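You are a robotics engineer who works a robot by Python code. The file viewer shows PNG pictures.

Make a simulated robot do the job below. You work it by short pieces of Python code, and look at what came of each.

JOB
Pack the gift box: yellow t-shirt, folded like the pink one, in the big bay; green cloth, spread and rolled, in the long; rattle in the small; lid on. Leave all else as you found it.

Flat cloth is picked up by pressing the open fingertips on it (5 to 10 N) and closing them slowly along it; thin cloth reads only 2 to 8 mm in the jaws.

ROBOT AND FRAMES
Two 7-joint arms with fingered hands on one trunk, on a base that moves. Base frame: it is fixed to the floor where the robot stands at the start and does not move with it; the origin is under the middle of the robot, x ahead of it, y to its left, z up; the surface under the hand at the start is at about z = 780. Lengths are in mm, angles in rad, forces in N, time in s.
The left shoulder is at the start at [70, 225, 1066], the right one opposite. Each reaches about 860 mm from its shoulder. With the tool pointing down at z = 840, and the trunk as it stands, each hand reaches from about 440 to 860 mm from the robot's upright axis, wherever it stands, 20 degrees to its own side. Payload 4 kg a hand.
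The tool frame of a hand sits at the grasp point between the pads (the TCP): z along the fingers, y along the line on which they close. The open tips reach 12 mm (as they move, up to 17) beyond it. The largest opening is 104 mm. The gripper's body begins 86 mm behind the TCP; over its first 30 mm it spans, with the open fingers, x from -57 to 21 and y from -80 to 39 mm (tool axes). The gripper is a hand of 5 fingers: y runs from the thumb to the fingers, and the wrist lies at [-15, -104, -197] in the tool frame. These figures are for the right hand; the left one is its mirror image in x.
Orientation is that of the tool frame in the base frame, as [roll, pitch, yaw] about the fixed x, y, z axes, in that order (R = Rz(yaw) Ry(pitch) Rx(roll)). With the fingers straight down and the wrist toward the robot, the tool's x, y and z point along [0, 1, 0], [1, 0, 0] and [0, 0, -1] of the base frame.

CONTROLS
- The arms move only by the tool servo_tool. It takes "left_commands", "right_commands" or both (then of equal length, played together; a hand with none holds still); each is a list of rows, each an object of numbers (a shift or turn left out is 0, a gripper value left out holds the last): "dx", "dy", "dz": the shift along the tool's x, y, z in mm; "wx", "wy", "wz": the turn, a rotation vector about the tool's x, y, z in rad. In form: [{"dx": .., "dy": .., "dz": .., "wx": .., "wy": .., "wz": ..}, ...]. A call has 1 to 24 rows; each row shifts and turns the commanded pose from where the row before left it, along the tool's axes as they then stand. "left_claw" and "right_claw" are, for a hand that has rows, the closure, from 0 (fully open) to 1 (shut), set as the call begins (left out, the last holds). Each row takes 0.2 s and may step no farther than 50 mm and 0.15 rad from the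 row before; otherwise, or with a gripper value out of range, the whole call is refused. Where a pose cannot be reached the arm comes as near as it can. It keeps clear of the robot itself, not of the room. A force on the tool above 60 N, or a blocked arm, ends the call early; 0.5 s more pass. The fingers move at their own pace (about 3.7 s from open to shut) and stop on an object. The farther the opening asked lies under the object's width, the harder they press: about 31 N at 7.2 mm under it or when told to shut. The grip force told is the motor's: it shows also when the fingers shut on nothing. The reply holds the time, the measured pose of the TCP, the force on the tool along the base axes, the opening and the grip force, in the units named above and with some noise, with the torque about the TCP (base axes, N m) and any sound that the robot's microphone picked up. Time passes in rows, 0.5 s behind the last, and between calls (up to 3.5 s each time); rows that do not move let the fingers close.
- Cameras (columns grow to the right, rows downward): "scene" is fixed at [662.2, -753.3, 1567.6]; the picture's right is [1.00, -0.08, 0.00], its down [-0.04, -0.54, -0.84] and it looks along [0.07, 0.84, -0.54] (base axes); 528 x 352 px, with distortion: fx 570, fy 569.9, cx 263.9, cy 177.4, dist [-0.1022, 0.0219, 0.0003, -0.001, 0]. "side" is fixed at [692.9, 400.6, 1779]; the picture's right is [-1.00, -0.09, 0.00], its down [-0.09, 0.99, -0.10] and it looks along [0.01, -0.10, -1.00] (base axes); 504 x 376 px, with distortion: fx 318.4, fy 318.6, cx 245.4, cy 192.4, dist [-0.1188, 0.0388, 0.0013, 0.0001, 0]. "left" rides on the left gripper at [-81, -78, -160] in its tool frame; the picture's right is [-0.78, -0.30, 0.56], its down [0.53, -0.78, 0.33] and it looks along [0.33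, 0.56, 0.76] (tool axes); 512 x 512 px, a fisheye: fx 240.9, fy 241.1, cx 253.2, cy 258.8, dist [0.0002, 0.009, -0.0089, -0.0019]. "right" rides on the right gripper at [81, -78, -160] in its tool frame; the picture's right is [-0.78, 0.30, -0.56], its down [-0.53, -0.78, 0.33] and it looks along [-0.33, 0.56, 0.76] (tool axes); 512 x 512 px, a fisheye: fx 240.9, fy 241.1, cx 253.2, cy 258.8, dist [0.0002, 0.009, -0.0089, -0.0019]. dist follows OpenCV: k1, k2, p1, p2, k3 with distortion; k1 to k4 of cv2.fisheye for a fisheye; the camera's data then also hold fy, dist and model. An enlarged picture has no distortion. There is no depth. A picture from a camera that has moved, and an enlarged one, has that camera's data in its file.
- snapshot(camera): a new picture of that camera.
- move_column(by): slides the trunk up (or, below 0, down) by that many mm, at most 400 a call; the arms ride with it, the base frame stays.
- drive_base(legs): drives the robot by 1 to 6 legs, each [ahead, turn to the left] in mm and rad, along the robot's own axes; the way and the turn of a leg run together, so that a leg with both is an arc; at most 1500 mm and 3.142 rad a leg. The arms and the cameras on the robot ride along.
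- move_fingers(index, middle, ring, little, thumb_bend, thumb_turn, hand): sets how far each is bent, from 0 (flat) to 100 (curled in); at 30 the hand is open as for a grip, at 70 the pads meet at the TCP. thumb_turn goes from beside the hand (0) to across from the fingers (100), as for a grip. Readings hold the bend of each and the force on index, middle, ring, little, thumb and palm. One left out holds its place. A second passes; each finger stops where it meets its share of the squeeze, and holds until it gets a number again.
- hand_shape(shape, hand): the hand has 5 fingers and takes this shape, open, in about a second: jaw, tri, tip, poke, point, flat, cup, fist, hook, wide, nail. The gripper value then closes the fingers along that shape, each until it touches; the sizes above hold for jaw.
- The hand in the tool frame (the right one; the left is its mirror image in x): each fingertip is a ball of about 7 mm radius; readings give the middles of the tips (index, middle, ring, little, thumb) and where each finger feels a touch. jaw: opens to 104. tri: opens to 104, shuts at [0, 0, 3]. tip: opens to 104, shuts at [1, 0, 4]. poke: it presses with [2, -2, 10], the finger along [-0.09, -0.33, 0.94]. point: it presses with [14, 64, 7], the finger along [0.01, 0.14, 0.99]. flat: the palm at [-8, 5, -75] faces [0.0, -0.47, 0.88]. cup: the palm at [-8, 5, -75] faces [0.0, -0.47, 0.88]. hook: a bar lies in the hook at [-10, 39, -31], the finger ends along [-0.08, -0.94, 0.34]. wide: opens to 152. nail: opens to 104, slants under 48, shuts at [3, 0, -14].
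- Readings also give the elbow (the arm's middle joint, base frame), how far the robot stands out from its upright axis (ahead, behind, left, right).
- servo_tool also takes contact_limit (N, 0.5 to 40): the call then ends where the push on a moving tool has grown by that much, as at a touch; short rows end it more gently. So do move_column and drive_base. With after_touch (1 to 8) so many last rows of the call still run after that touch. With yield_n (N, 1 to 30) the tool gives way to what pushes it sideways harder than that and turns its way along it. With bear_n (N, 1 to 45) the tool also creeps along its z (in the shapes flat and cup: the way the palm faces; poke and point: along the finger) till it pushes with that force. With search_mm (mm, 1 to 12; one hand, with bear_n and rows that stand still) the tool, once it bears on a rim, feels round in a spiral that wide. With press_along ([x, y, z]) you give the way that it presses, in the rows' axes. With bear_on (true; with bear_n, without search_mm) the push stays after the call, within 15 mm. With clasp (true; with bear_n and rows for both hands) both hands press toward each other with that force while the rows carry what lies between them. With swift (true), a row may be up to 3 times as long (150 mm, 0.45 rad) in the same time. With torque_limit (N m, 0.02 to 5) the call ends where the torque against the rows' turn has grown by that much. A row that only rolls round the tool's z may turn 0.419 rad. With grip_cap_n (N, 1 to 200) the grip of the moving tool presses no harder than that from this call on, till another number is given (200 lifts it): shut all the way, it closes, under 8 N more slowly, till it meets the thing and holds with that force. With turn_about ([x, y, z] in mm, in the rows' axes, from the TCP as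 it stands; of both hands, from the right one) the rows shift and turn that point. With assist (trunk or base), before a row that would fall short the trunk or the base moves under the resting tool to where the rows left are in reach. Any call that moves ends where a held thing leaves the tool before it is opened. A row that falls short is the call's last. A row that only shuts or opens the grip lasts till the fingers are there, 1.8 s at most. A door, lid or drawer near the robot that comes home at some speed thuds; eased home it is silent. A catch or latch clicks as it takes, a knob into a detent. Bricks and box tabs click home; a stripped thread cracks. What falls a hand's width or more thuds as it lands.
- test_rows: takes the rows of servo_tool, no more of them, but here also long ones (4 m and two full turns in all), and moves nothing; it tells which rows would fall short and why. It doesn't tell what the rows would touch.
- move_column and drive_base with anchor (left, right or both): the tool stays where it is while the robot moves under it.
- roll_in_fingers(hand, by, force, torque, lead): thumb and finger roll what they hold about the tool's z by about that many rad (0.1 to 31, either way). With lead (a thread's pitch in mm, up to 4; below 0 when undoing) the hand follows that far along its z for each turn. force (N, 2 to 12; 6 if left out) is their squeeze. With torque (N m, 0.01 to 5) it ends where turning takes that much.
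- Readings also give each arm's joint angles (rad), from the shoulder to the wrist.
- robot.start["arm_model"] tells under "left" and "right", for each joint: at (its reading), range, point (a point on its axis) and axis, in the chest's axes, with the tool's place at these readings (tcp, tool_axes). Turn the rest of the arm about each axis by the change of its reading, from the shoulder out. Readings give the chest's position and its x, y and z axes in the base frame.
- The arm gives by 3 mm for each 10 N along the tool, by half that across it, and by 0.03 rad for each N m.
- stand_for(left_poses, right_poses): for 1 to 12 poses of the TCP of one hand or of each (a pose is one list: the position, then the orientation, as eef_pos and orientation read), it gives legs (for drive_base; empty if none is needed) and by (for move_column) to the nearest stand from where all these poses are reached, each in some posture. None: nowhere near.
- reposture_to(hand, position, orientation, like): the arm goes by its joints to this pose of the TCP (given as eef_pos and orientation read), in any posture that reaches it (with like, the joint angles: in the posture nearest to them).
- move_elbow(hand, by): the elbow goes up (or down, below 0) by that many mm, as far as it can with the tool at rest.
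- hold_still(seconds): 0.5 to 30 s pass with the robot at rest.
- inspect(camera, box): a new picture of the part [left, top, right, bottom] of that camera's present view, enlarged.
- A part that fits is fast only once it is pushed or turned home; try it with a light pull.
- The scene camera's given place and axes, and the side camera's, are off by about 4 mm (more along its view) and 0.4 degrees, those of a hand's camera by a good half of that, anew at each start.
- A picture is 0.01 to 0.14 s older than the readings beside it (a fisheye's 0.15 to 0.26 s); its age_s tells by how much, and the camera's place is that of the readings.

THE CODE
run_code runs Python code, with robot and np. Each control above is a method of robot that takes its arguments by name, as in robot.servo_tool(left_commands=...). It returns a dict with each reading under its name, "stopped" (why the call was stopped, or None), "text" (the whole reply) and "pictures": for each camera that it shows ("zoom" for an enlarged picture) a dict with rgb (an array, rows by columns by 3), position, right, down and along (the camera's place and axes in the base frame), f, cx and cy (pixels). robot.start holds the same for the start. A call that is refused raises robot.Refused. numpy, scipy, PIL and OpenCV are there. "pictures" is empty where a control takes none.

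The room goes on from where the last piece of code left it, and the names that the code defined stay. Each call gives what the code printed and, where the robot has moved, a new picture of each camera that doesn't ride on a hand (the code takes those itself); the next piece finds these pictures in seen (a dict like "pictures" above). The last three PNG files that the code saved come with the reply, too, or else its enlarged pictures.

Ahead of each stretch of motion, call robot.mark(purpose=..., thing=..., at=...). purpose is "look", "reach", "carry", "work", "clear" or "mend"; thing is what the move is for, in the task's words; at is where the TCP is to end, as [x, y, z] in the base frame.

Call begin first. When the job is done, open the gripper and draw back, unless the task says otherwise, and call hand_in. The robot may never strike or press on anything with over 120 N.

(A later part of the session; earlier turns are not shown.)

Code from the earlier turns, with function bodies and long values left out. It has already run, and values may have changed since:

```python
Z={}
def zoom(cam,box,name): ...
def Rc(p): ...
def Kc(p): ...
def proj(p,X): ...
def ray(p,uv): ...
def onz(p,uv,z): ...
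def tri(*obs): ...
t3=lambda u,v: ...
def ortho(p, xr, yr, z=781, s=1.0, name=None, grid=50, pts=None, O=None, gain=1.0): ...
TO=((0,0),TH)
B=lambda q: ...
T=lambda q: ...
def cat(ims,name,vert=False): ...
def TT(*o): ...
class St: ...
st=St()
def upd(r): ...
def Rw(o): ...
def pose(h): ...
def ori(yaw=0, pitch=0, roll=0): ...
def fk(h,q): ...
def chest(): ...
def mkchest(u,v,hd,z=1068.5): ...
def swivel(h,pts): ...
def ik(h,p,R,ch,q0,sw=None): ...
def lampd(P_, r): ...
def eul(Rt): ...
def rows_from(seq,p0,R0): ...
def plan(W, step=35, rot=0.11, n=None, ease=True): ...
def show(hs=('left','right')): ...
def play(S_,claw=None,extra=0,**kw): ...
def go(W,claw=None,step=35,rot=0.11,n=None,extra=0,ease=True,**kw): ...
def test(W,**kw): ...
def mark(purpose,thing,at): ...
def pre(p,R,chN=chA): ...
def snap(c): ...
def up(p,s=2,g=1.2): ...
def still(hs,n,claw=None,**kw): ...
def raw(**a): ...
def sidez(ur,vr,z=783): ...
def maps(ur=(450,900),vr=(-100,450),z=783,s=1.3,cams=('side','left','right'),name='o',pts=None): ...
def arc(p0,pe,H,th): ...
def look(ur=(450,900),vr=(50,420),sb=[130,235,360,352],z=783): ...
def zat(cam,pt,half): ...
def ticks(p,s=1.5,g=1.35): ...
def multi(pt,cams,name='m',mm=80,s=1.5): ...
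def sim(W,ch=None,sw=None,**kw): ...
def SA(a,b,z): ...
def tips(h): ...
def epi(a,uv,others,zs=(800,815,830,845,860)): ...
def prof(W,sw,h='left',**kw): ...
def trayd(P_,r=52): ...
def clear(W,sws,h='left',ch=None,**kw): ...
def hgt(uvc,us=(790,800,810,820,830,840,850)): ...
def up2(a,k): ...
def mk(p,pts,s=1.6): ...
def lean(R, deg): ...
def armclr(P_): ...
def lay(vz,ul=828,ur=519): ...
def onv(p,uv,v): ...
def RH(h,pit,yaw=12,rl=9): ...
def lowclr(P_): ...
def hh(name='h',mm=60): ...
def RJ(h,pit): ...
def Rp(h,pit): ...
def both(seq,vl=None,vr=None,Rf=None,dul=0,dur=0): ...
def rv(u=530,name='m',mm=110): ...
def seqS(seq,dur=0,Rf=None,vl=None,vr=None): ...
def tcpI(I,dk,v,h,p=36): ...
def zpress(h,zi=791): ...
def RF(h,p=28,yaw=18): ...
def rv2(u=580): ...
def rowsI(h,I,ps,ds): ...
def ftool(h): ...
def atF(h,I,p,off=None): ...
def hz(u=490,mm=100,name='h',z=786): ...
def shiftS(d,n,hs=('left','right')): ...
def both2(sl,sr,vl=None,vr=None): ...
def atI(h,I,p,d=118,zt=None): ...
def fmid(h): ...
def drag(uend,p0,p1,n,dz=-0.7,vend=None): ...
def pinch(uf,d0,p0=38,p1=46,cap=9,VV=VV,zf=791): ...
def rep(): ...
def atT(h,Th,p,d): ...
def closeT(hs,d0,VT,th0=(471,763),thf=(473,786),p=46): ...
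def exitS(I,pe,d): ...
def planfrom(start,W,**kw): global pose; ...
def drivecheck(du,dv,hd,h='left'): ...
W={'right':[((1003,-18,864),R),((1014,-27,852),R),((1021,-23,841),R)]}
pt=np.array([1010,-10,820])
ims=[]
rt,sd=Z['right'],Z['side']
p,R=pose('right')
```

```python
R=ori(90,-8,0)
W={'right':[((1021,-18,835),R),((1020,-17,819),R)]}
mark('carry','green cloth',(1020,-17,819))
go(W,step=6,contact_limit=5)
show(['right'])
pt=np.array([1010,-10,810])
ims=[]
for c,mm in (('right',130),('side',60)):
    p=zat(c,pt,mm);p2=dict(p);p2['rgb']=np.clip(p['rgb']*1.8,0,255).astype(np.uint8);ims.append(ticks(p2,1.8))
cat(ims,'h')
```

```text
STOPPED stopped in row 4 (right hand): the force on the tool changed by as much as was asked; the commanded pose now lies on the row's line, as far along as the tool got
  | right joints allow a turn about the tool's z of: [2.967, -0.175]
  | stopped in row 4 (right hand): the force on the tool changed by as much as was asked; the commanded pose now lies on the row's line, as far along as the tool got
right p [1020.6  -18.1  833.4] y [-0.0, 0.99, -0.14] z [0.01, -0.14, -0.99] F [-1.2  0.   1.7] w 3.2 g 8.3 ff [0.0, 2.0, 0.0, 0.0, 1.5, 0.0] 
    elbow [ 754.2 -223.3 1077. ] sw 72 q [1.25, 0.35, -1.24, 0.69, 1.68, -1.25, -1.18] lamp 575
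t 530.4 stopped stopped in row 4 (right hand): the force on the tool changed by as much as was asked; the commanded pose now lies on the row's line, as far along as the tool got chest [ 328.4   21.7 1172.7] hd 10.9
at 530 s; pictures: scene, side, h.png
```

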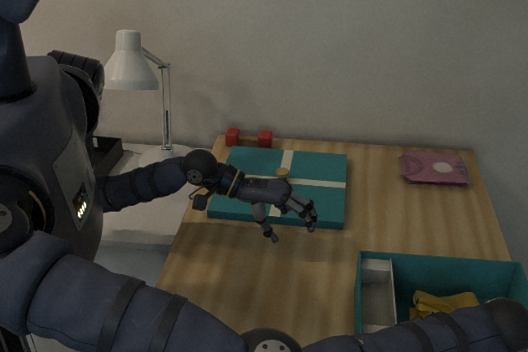

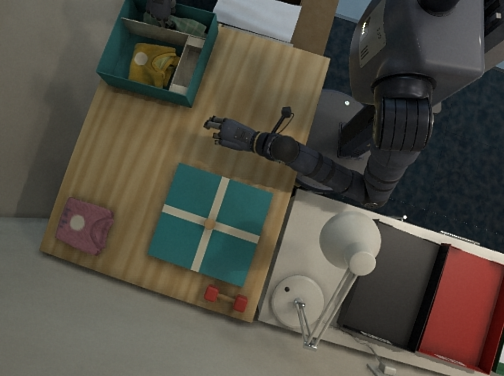

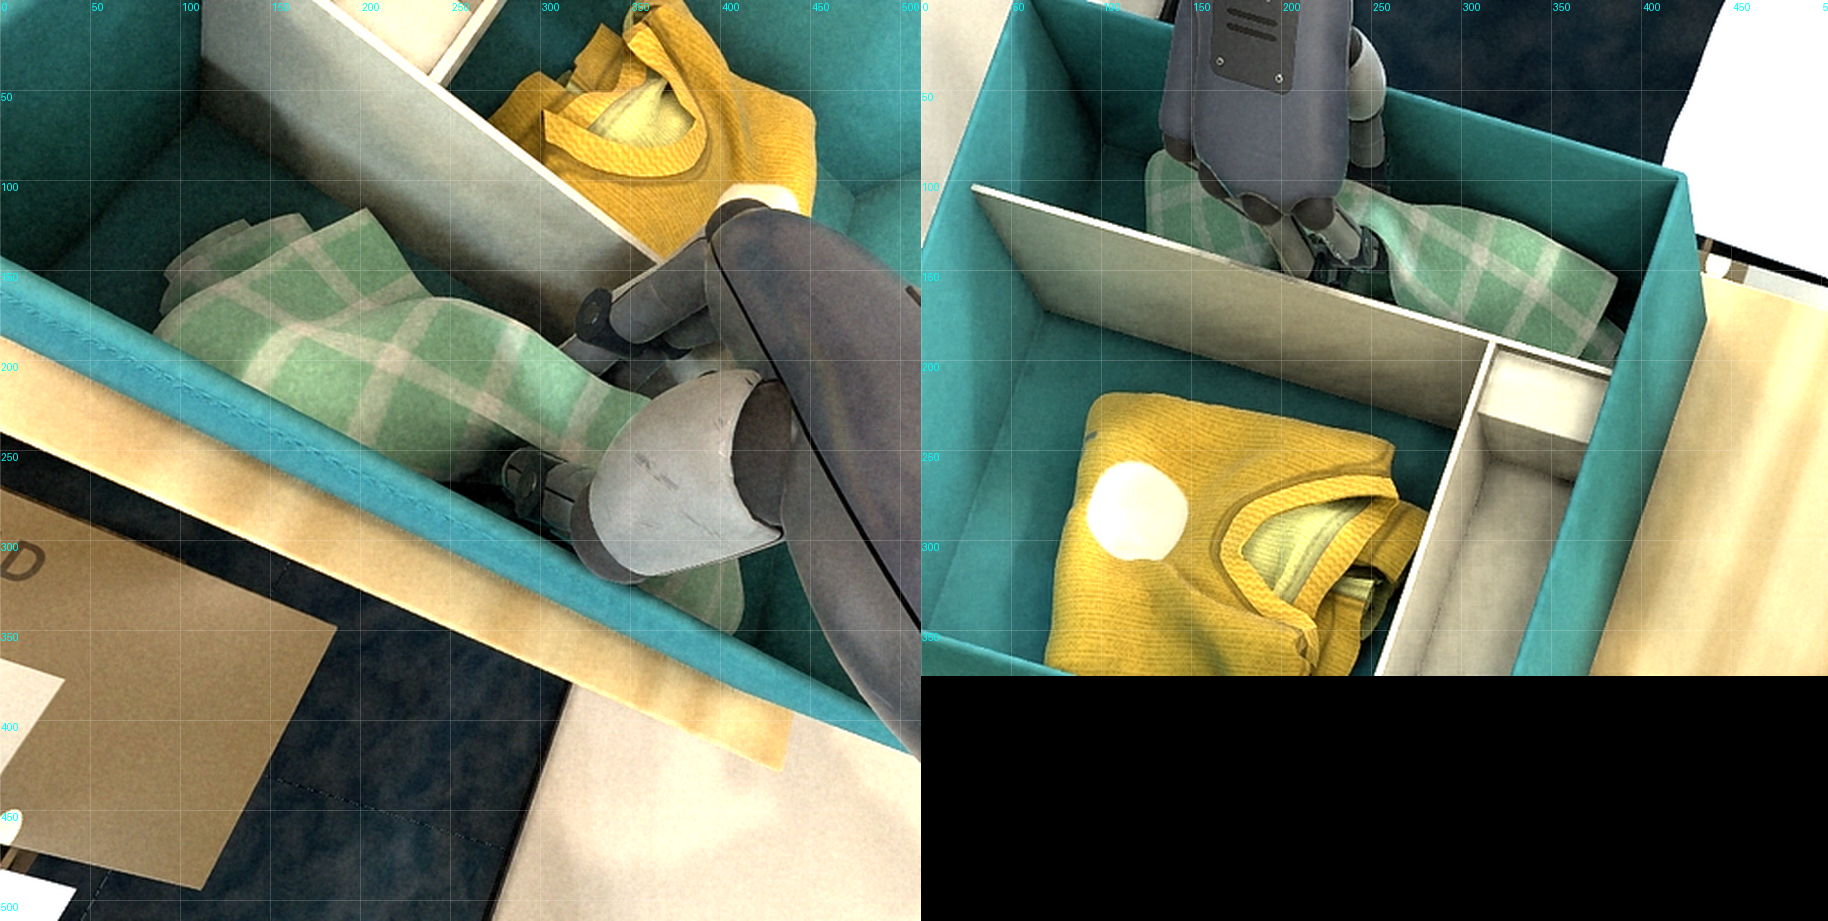

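```python
print(st.r['right_touch'])
mark('clear','green cloth',(960,-40,960))
play({'right':[(np.array([1020.5,-17,840.]),ori(90,-5,0)),(np.array([1020.5,-15,846.]),ori(90,-1,0))]})
S_={'right':[(np.array([1020.5,v,z]),ori(90,p,0)) for v,z,p in ((-14,849,1),(-13,851,2),(-13,853,3),(-12,855,3),(-12,858,3),(-12,863,3),(-12,872,3),(-12,886,2),(-13,905,0))]}
S_['right']+=[(np.array([1010,-16,928.]),ori(88,0,0)),(np.array([995,-22,945.]),ori(84,0,0))]
play(S_,claw={'right':0.6})
show(['right'])
pt=np.array([1010,-10,800])
ims=[]
for c,mm in (('right',140),('side',60)):
    p=zat(c,pt,mm);p2=dict(p);p2['rgb']=np.clip(p['rgb']*1.8,0,255).astype(np.uint8);ims.append(ticks(p2,1.8))
cat(ims,'h')
```

```text
[None, [-8.0, 43.0, -40.6], None, None, [2.7, -41.0, -41.6]]
  | right joints allow a turn about the tool's z of: [2.967, -0.175]
  | right joints allow a turn about the tool's z of: [3.316, -0.698]
right p [994.5 -22.4 945.9] y [0.1, 0.99, -0.0] z [0.0, -0.0, -1.0] F [-0.7 -0.5 -0.7] w 41.4 g 0.2 ff [0.0, 0.0, 0.0, 0.0, 0.0, 0.1] 
    elbow [ 742.9 -300.3 1103. ] sw 70 q [1.3, 0.59, -1.15, 1.13, 1.72, -1.27, -0.85] lamp 575
t 534.0 stopped None chest [ 328.3   21.8 1173. ] hd 10.9
at 534 s; pictures: scene, side, h.png
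```

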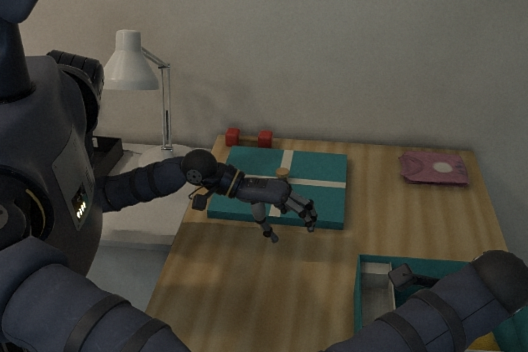

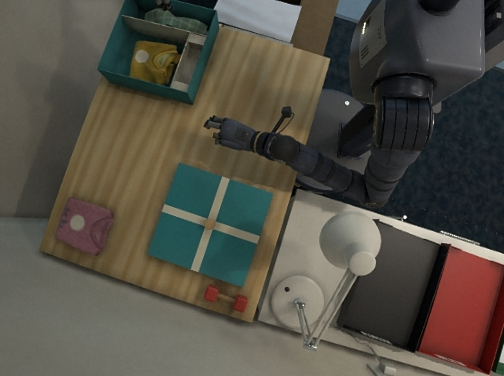

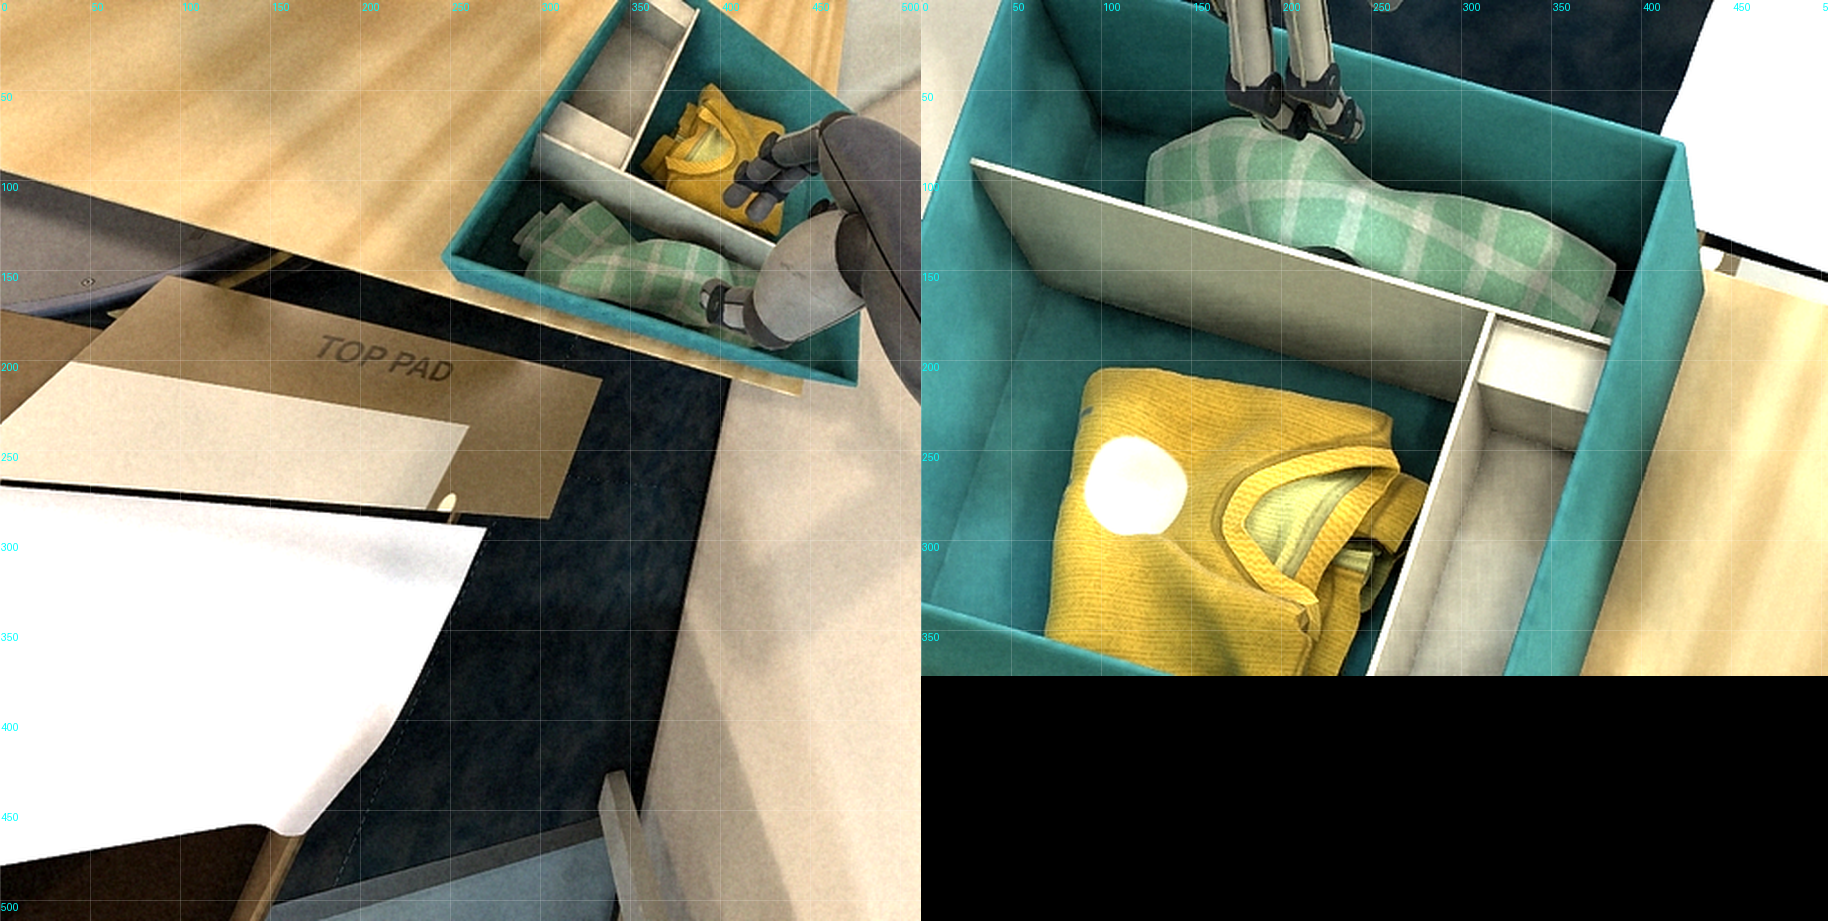

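```python
pt=np.array([1010,-25,805])
ims=[]
for c,mm in (('right',62),('side',45)):
    p=zat(c,pt,mm);p2=dict(p);p2['rgb']=np.clip(p['rgb']*2.0,0,255).astype(np.uint8);ims.append(ticks(p2,1.8))
cat(ims,'h')
maps((850,1200),(-110,260),z=880,s=1.5,name='o',cams=('side','right'))
```

```text
at 534 s; pictures: h.png, o.png
```

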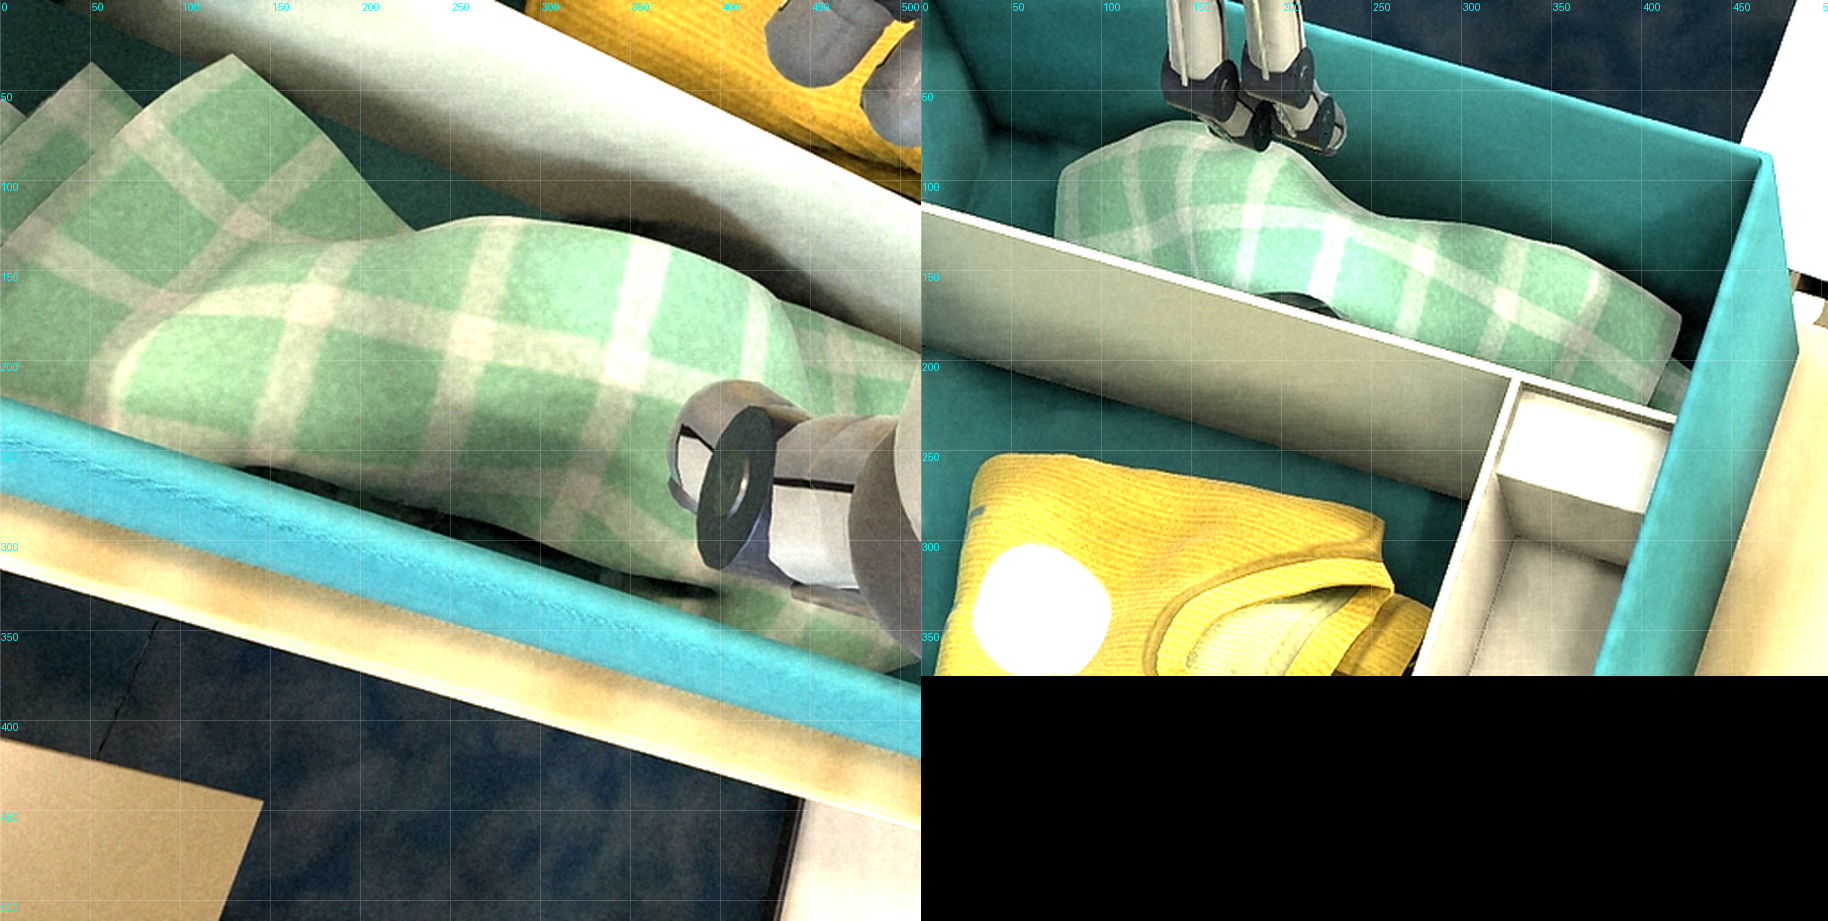

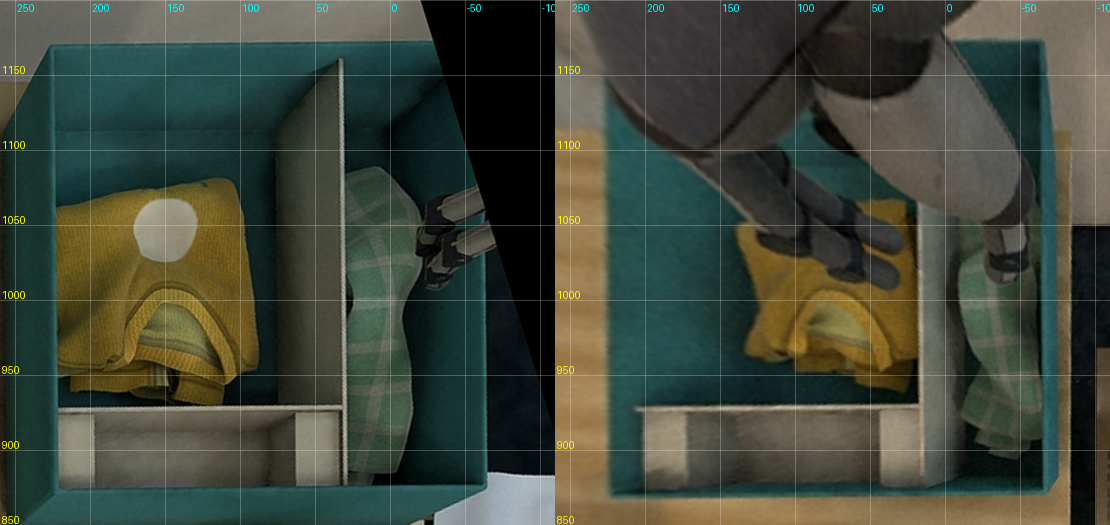

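```python
rt,sd=Z['right'],Z['side']
for a,b in (((135,120),(372,185)),((175,160),(325,165)),((262,183),(280,148)),((348,197),(229,125)),((420,210),(185,115)),((137,118),(360,215)),((85,190),(372,185))):
    print(TT((rt,a),(sd,b)))
print('far end',T(onz(sd,(80,95),805)).round(),T(onz(sd,(75,130),800)).round())
print('near end',T(onz(rt,(128,30),795)).round(),T(onz(rt,(50,35),792)).round())
```

```text
(array([936., -20., 827.]), array([6.1, 6.1]))
(array([960., -25., 827.]), array([1., 1.]))
(array([987., -23., 833.]), array([0.2, 0.2]))
(array([1015.,  -20.,  846.]), array([1., 1.]))
(array([1040.,  -16.,  850.]), array([0.5, 0.5]))
(array([942., -12., 805.]), array([3.3, 3.3]))
(array([940., -38., 797.]), array([0.2, 0.2]))
far end [1129.  -36.  805.] [1127.  -16.  800.]
near end [930.  20. 795.] [907.   8. 792.]
at 534 s; pictures: none, as the robot has not moved
```

```python
R=ori(3,0,0)
W={'right':[((1010,-18,935),ori(55,0,0)),((1028,-11,905),ori(15,0,0)),((1032,-9,868),R)]}
print(test(W)['text'].split('\n')[0])
mark('work','green cloth',(1032,-9,815))
go(W,step=25,rot=0.13)
go({'right':[((1032,-9,813),R)]},step=9,contact_limit=5)
show(['right']);print(st.r['right_touch'])
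pt=np.array([1020,-20,805])
ims=[]
for c,mm in (('right',150),('side',60)):
    p=zat(c,pt,mm);p2=dict(p);p2['rgb']=np.clip(p['rgb']*1.8,0,255).astype(np.uint8);ims.append(ticks(p2,1.8))
cat(ims,'h')
```

```text
15 rows: every row is in reach
right fingertips at the last pose, as now bent (base frame): [[1037.0, -217.0, 863.0], [1034.0, -235.0, 864.0], [997.0, -245.0, 922.0], [995.0, -257.0, 929.0], [980.0, -217.0, 865.0]]
every row is in reach
  | right joints allow a turn about the tool's z of: [1.396, -1.571]
  | right joints allow a turn about the tool's z of: [1.396, -1.571]
right p [1032.5   -8.6  812.6] y [1.0, 0.05, 0.0] z [0.0, -0.0, -1.0] F [-0.7 -0.5  0.9] w 41.6 g 0.1 ff [0.0, 0.0, 0.0, 0.3, 0.0, 0.0] 
    elbow [ 737.3 -268.7 1052. ] sw 79 q [1.16, 0.49, -1.39, 1.27, 0.66, -1.09, 1.09] lamp 575
t 539.7 stopped None chest [ 328.7   21.7 1172.8] hd 10.9
[None, [-8.0, 43.0, -40.6], None, None, [2.7, -41.0, -41.6]]
at 540 s; pictures: scene, side, h.png
```

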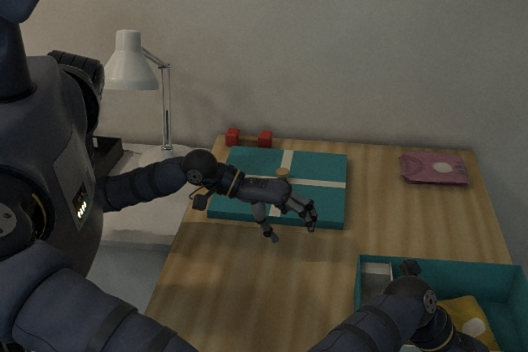

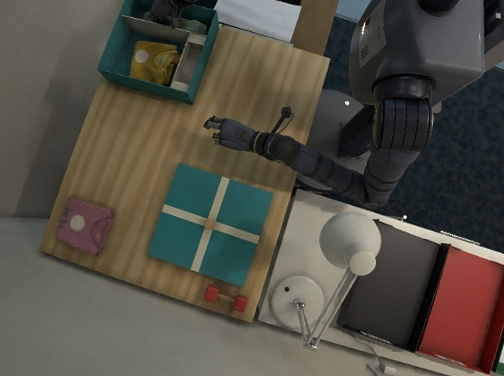

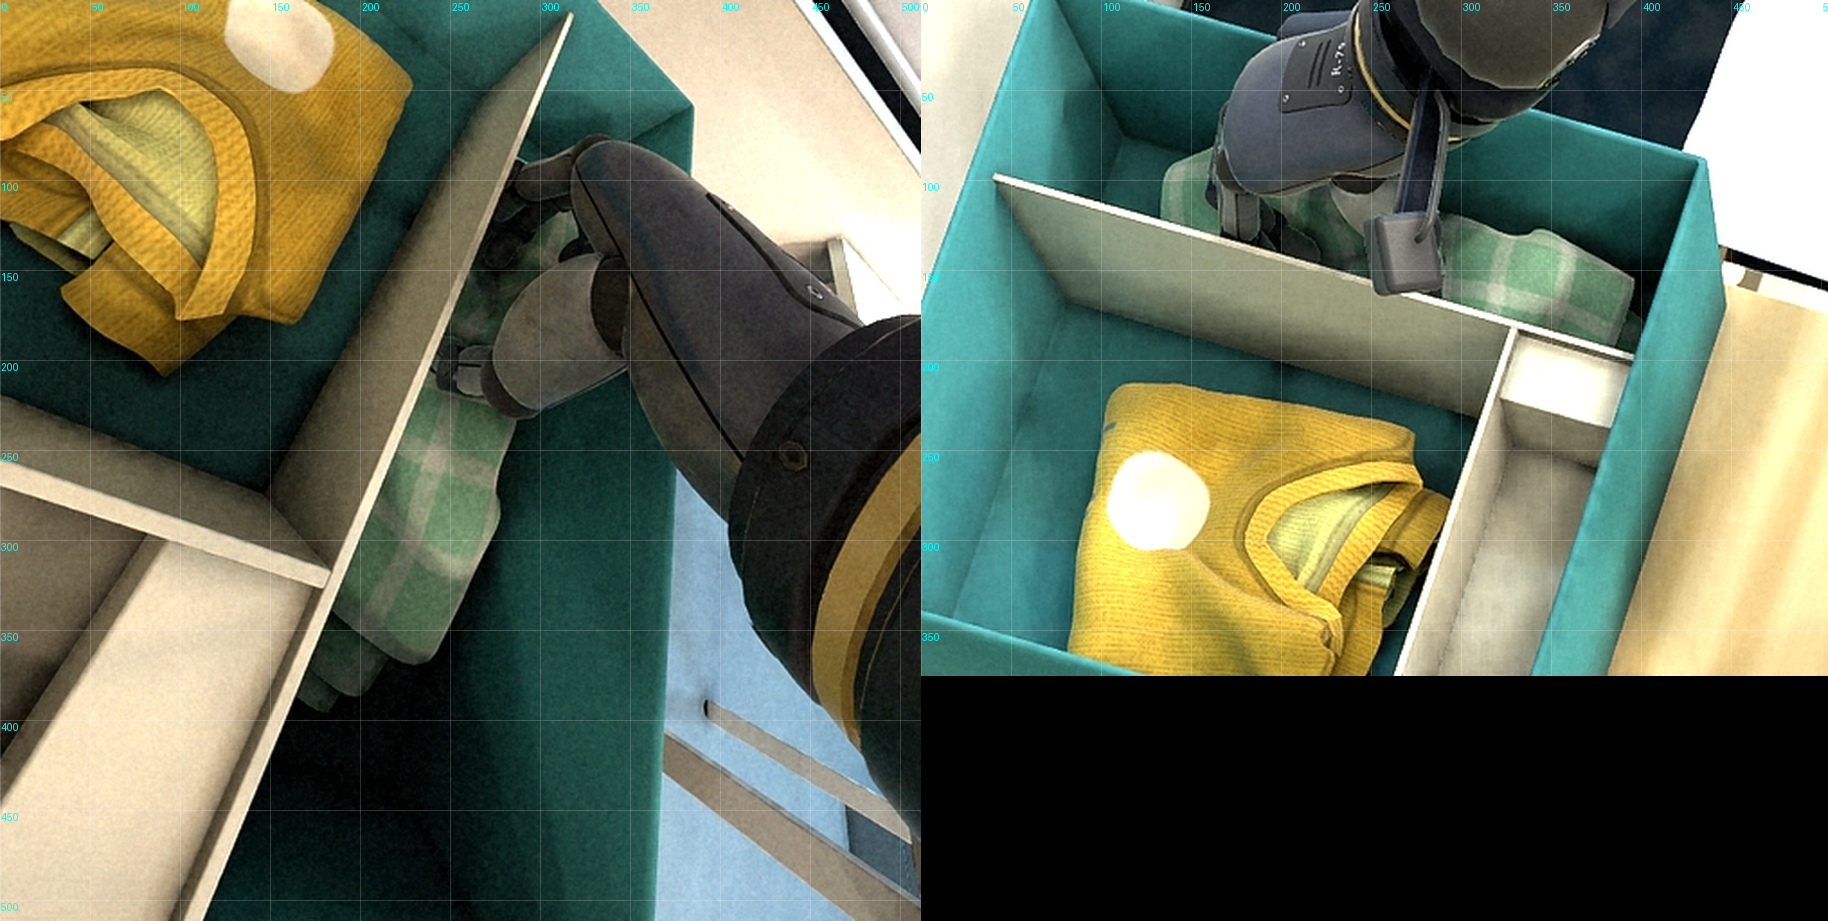

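```python
W={'right':[((1031,-9,860),ori(3,0,0)),((1020,-20,915),ori(4,2,0)),((960,-85,950),ori(8,6,0))]}
mark('clear','green cloth',(960,-85,950))
go(W,step=28,rot=0.13)
show(['right'])
pt=np.array([1020,-20,805])
ims=[]
for c,mm in (('right',90),('side',45)):
    p=zat(c,pt,mm);p2=dict(p);p2['rgb']=np.clip(p['rgb']*1.9,0,255).astype(np.uint8);ims.append(ticks(p2,1.8))
cat(ims,'h')
ims=[ortho(Z[c],(860,1190),(-90,60),z=805,s=2.2,O=TO,gain=1.9) for c in ('right','side')];cat(ims,'o')
```

```text
| right joints allow a turn about the tool's z of: [2.269, -3.491]
right p [959.7 -85.6 949.9] y [0.99, 0.14, 0.1] z [0.1, 0.01, -0.99] F [-0.1  0.2 -0.6] w 41.6 g 0.0 ff [0.0, 0.0, 0.0, 0.1, 0.1, 0.0] 
    elbow [ 692.4 -390.6 1110. ] sw 81 q [1.27, 0.91, -1.3, 1.9, 0.76, -1.26, 1.08] lamp 575
t 542.2 stopped None chest [ 329.    21.9 1172. ] hd 10.9
at 542 s; pictures: scene, side, h.png, o.png
```

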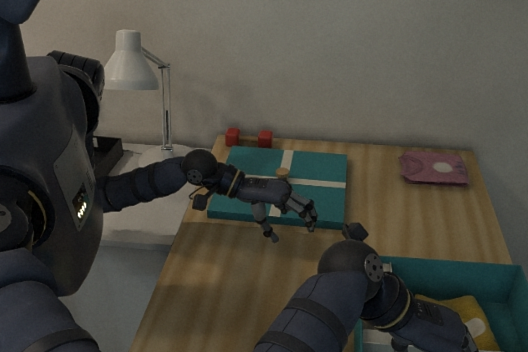

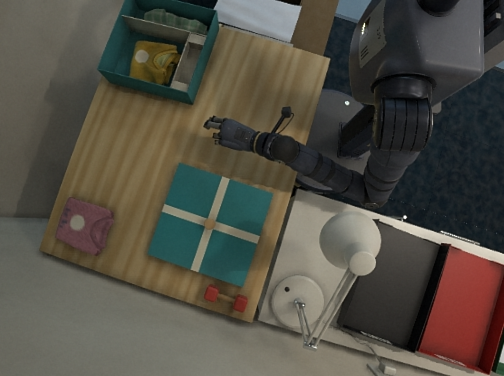

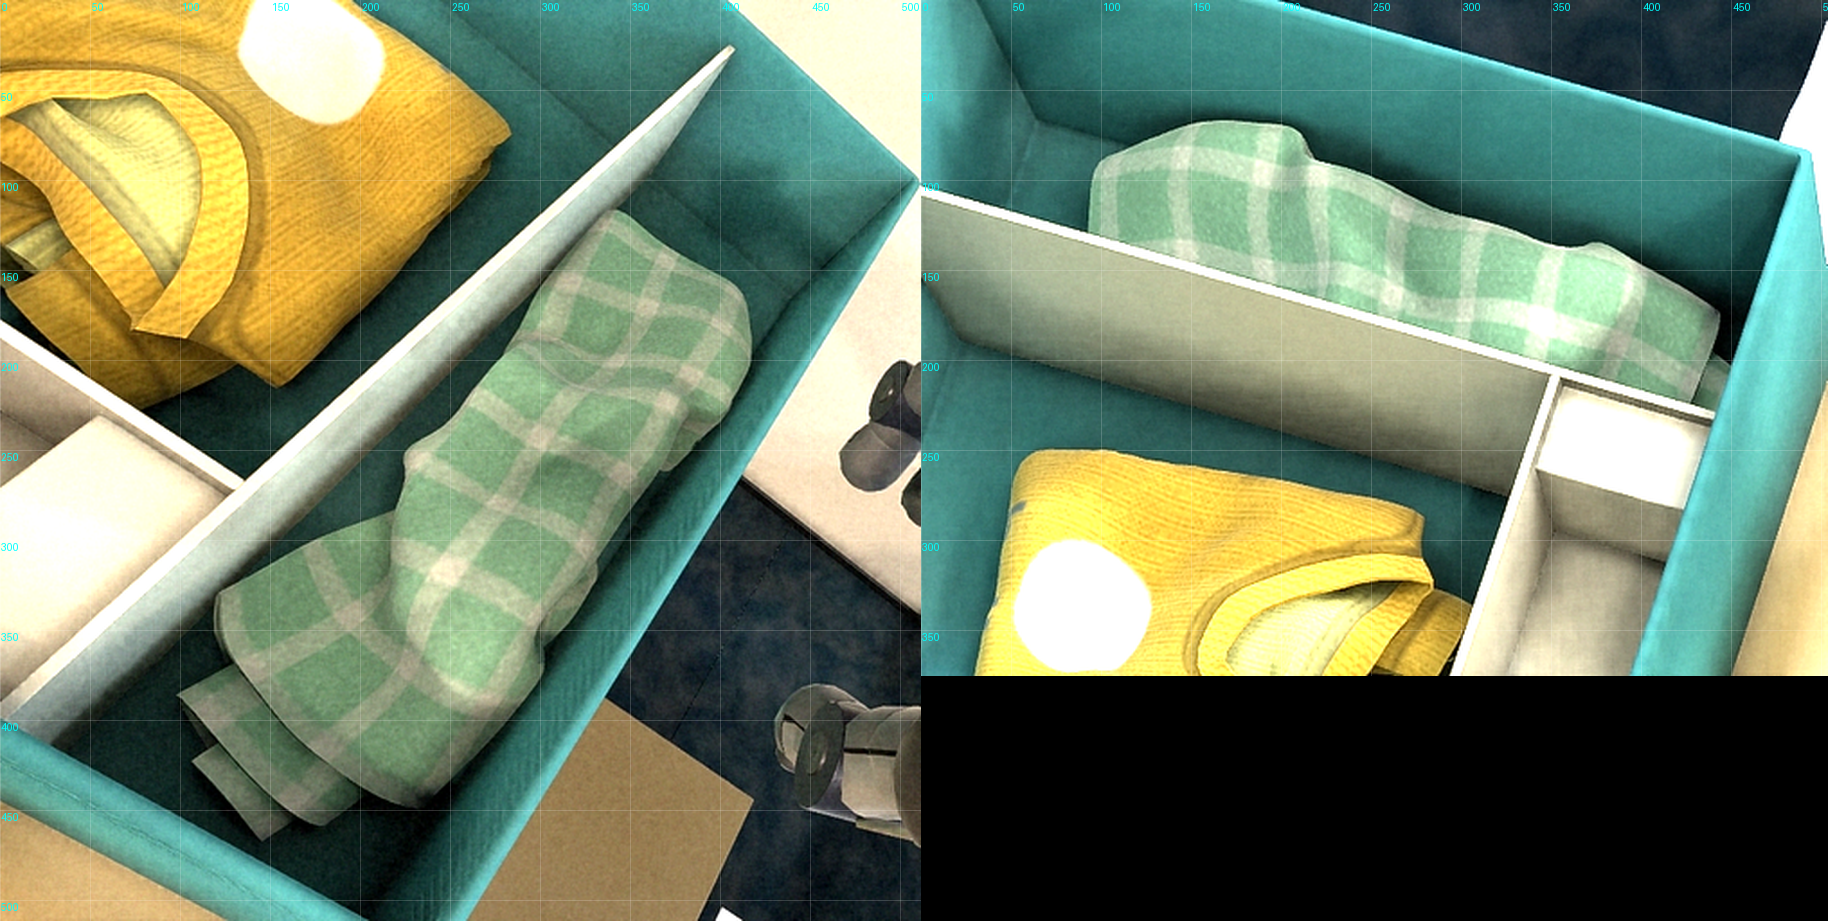

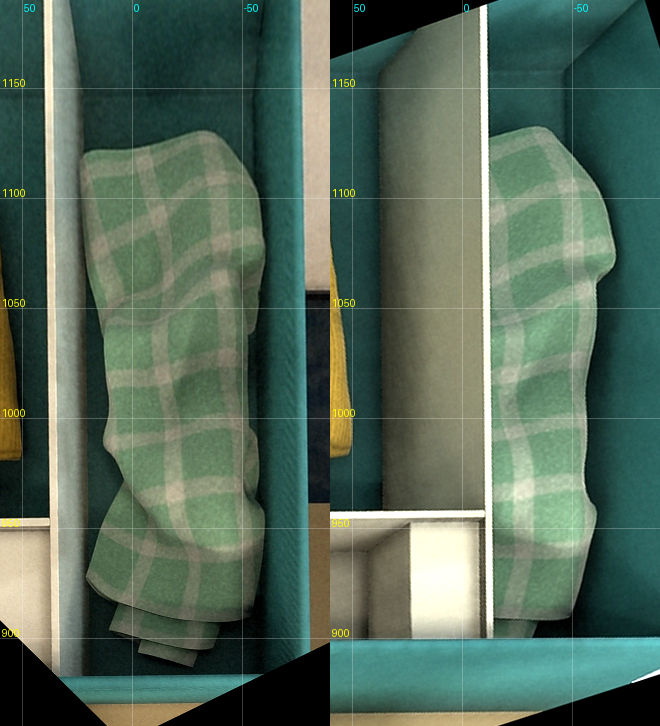

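```python
R=ori(3,-8,0)
W={'right':[((1030,-25,930),ori(5,-2,0)),((1062,-10,880),R),((1064,-9,830),R)]}
print(test({'right':W['right']+[((1064,-9,803),R),((1088,-9,803),R)]})['text'].split('\n')[0])
mark('work','green cloth',(1088,-9,804))
S_=plan(W,step=26);S_['right']+=[(np.array([1064,-9,z]),R) for z in (819,811,806,803.5)]
play(S_,extra=1)
show(['right']);print(tips('right')[[0,1,4]].round(1))
```

```text
9 rows: every row is in reach
right fingertips at the last pose, as now bent (base frame): [[1091.0, -229.0, 796.0], [1088.0, -246.0, 797.0], [1059.0, -258.0, 859.0], [1058.0, -269.0, 866.0], [1035.0, -229.0, 805.0]]
every row is in reach
  | right joints allow a turn about the tool's z of: [0.873, -0.873]
right p [1064.1   -8.6  804.7] y [0.99, 0.05, -0.14] z [-0.14, -0.01, -0.99] F [-0.   4.   3.5] w 41.3 g 0.1 ff [0.0, 0.0, 0.0, 1.7, 0.0, 0.0] 
    elbow [ 750.5 -219.9 1063. ] sw 78 q [1.22, 0.34, -1.37, 0.91, 0.89, -1.05, 0.81] lamp 575
t 545.4 stopped None chest [ 328.4   22.  1172.8] hd 10.9
[[1091.3    0.4  796.4]
 [1090.4  -16.6  797.5]
 [1034.7  -10.4  805.9]]
at 545 s; pictures: scene, side
```

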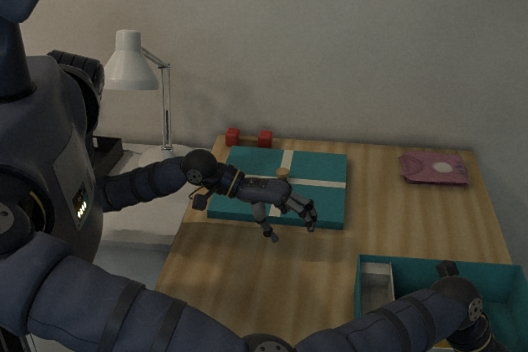

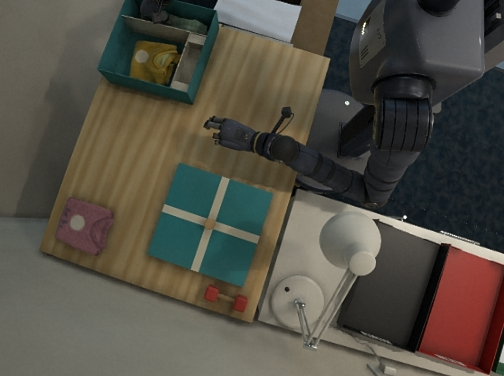

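```python
p0,R=pose('right')
S_={'right':[(p0+np.array(d),R) for d in ((1,3,0),(6,4,0),(12,4,0),(18,4,0),(23,4,0),(24,4,5),(23,4,18),(20,4,40),(14,3,70))]}
W={'right':[((1050,-15,920),ori(4,0,0)),((960,-85,950),ori(8,6,0))]}
S_['right']+=planfrom({'right':S_['right'][-1]},W,step=32,rot=0.12)['right']
play(S_)
show(['right'])
pt=np.array([1020,-20,805])
ims=[]
for c,mm in (('right',90),('side',45)):
    p=zat(c,pt,mm);p2=dict(p);p2['rgb']=np.clip(p['rgb']*1.9,0,255).astype(np.uint8);ims.append(ticks(p2,1.8))
cat(ims,'h')
ims=[ortho(Z[c],(860,1190),(-90,60),z=805,s=2.2,O=TO,gain=1.9) for c in ('right','side')];cat(ims,'o')
```

```text
| right joints allow a turn about the tool's z of: [2.269, -3.491]
right p [959.7 -85.6 949. ] y [0.99, 0.13, 0.1] z [0.1, 0.02, -1.0] F [0.9 0.3 0.4] w 42.6 g 0.0 ff [0.0, 0.0, 0.0, 0.1, 0.0, 0.0] 
    elbow [ 691.7 -391.8 1112. ] sw 81 q [1.27, 0.91, -1.31, 1.89, 0.76, -1.25, 1.09] lamp 575
t 549.2 stopped None chest [ 328.9   22.  1173.5] hd 10.9
at 549 s; pictures: scene, side, h.png, o.png
```

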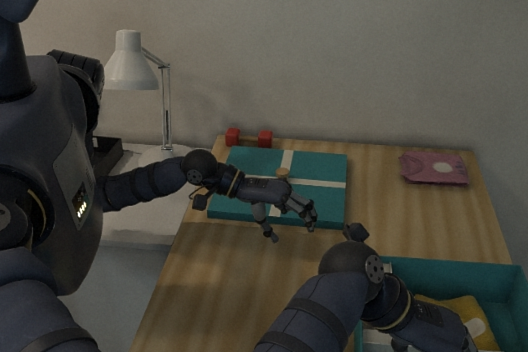

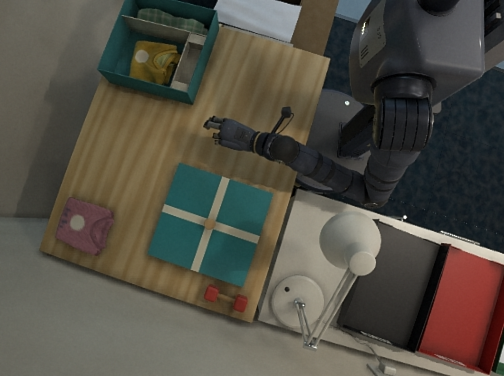

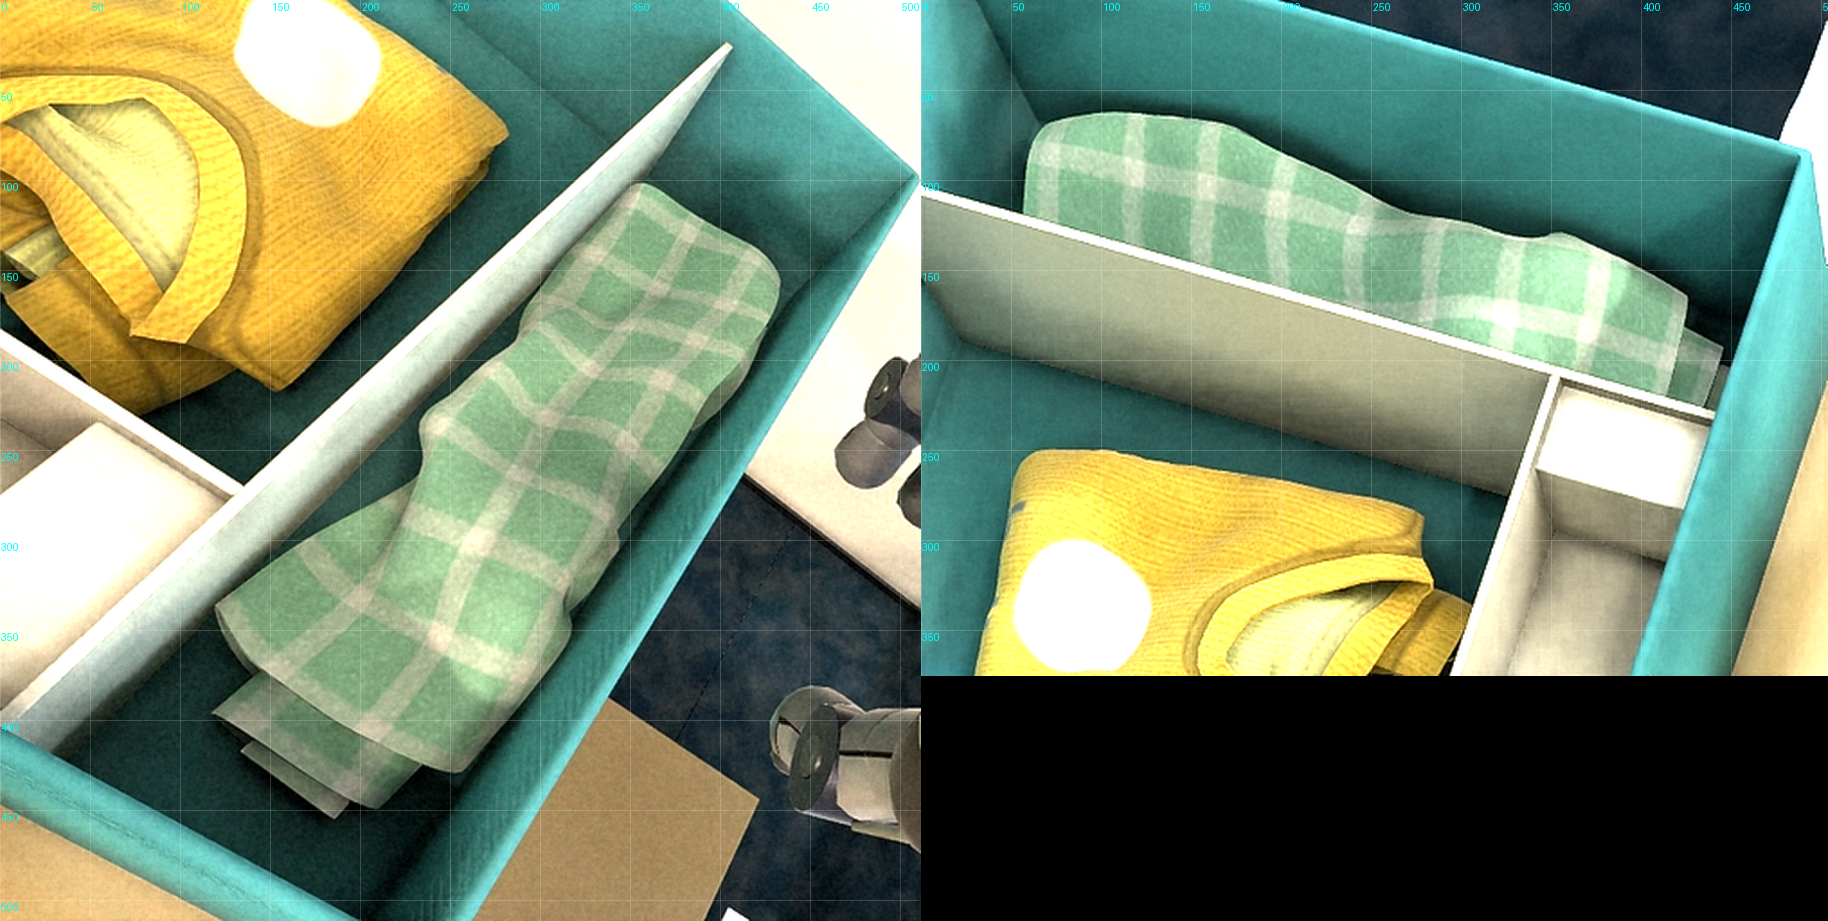

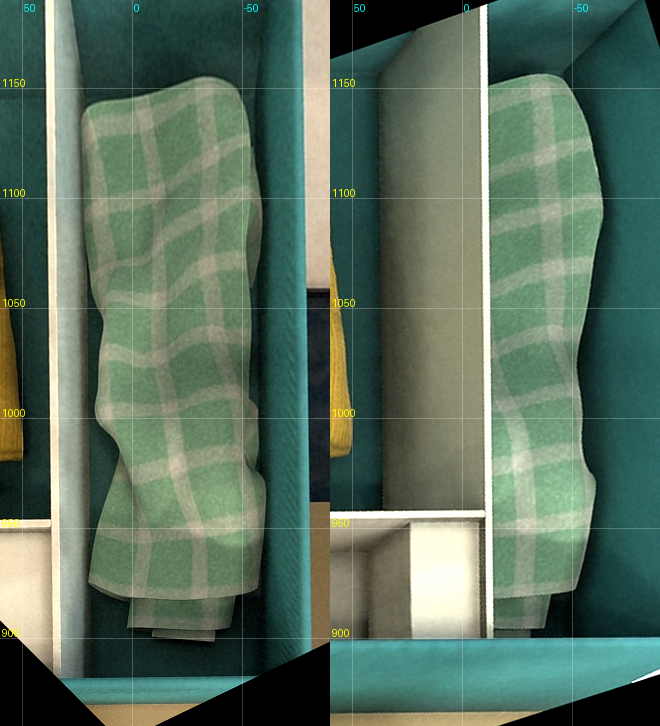

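```python
ims=[]
for c,mm in (('scene',30),('side',26)):
    p=zat(c,(588,762,810),mm);p2=dict(p);p2['rgb']=np.clip(p['rgb']*1.4,0,255).astype(np.uint8);ims.append(ticks(p2,1.8));Z['r'+c]=p
cat(ims,'h')
ims=[]
for c,mm in (('right',75),('side',36)):
    p=zat(c,(905,120,850),mm);p2=dict(p);p2['rgb']=np.clip(p['rgb']*1.4,0,255).astype(np.uint8);ims.append(ticks(p2,1.8));Z['b'+c]=p
cat(ims,'m')
```

```text
at 549 s; pictures: h.png, m.png
```

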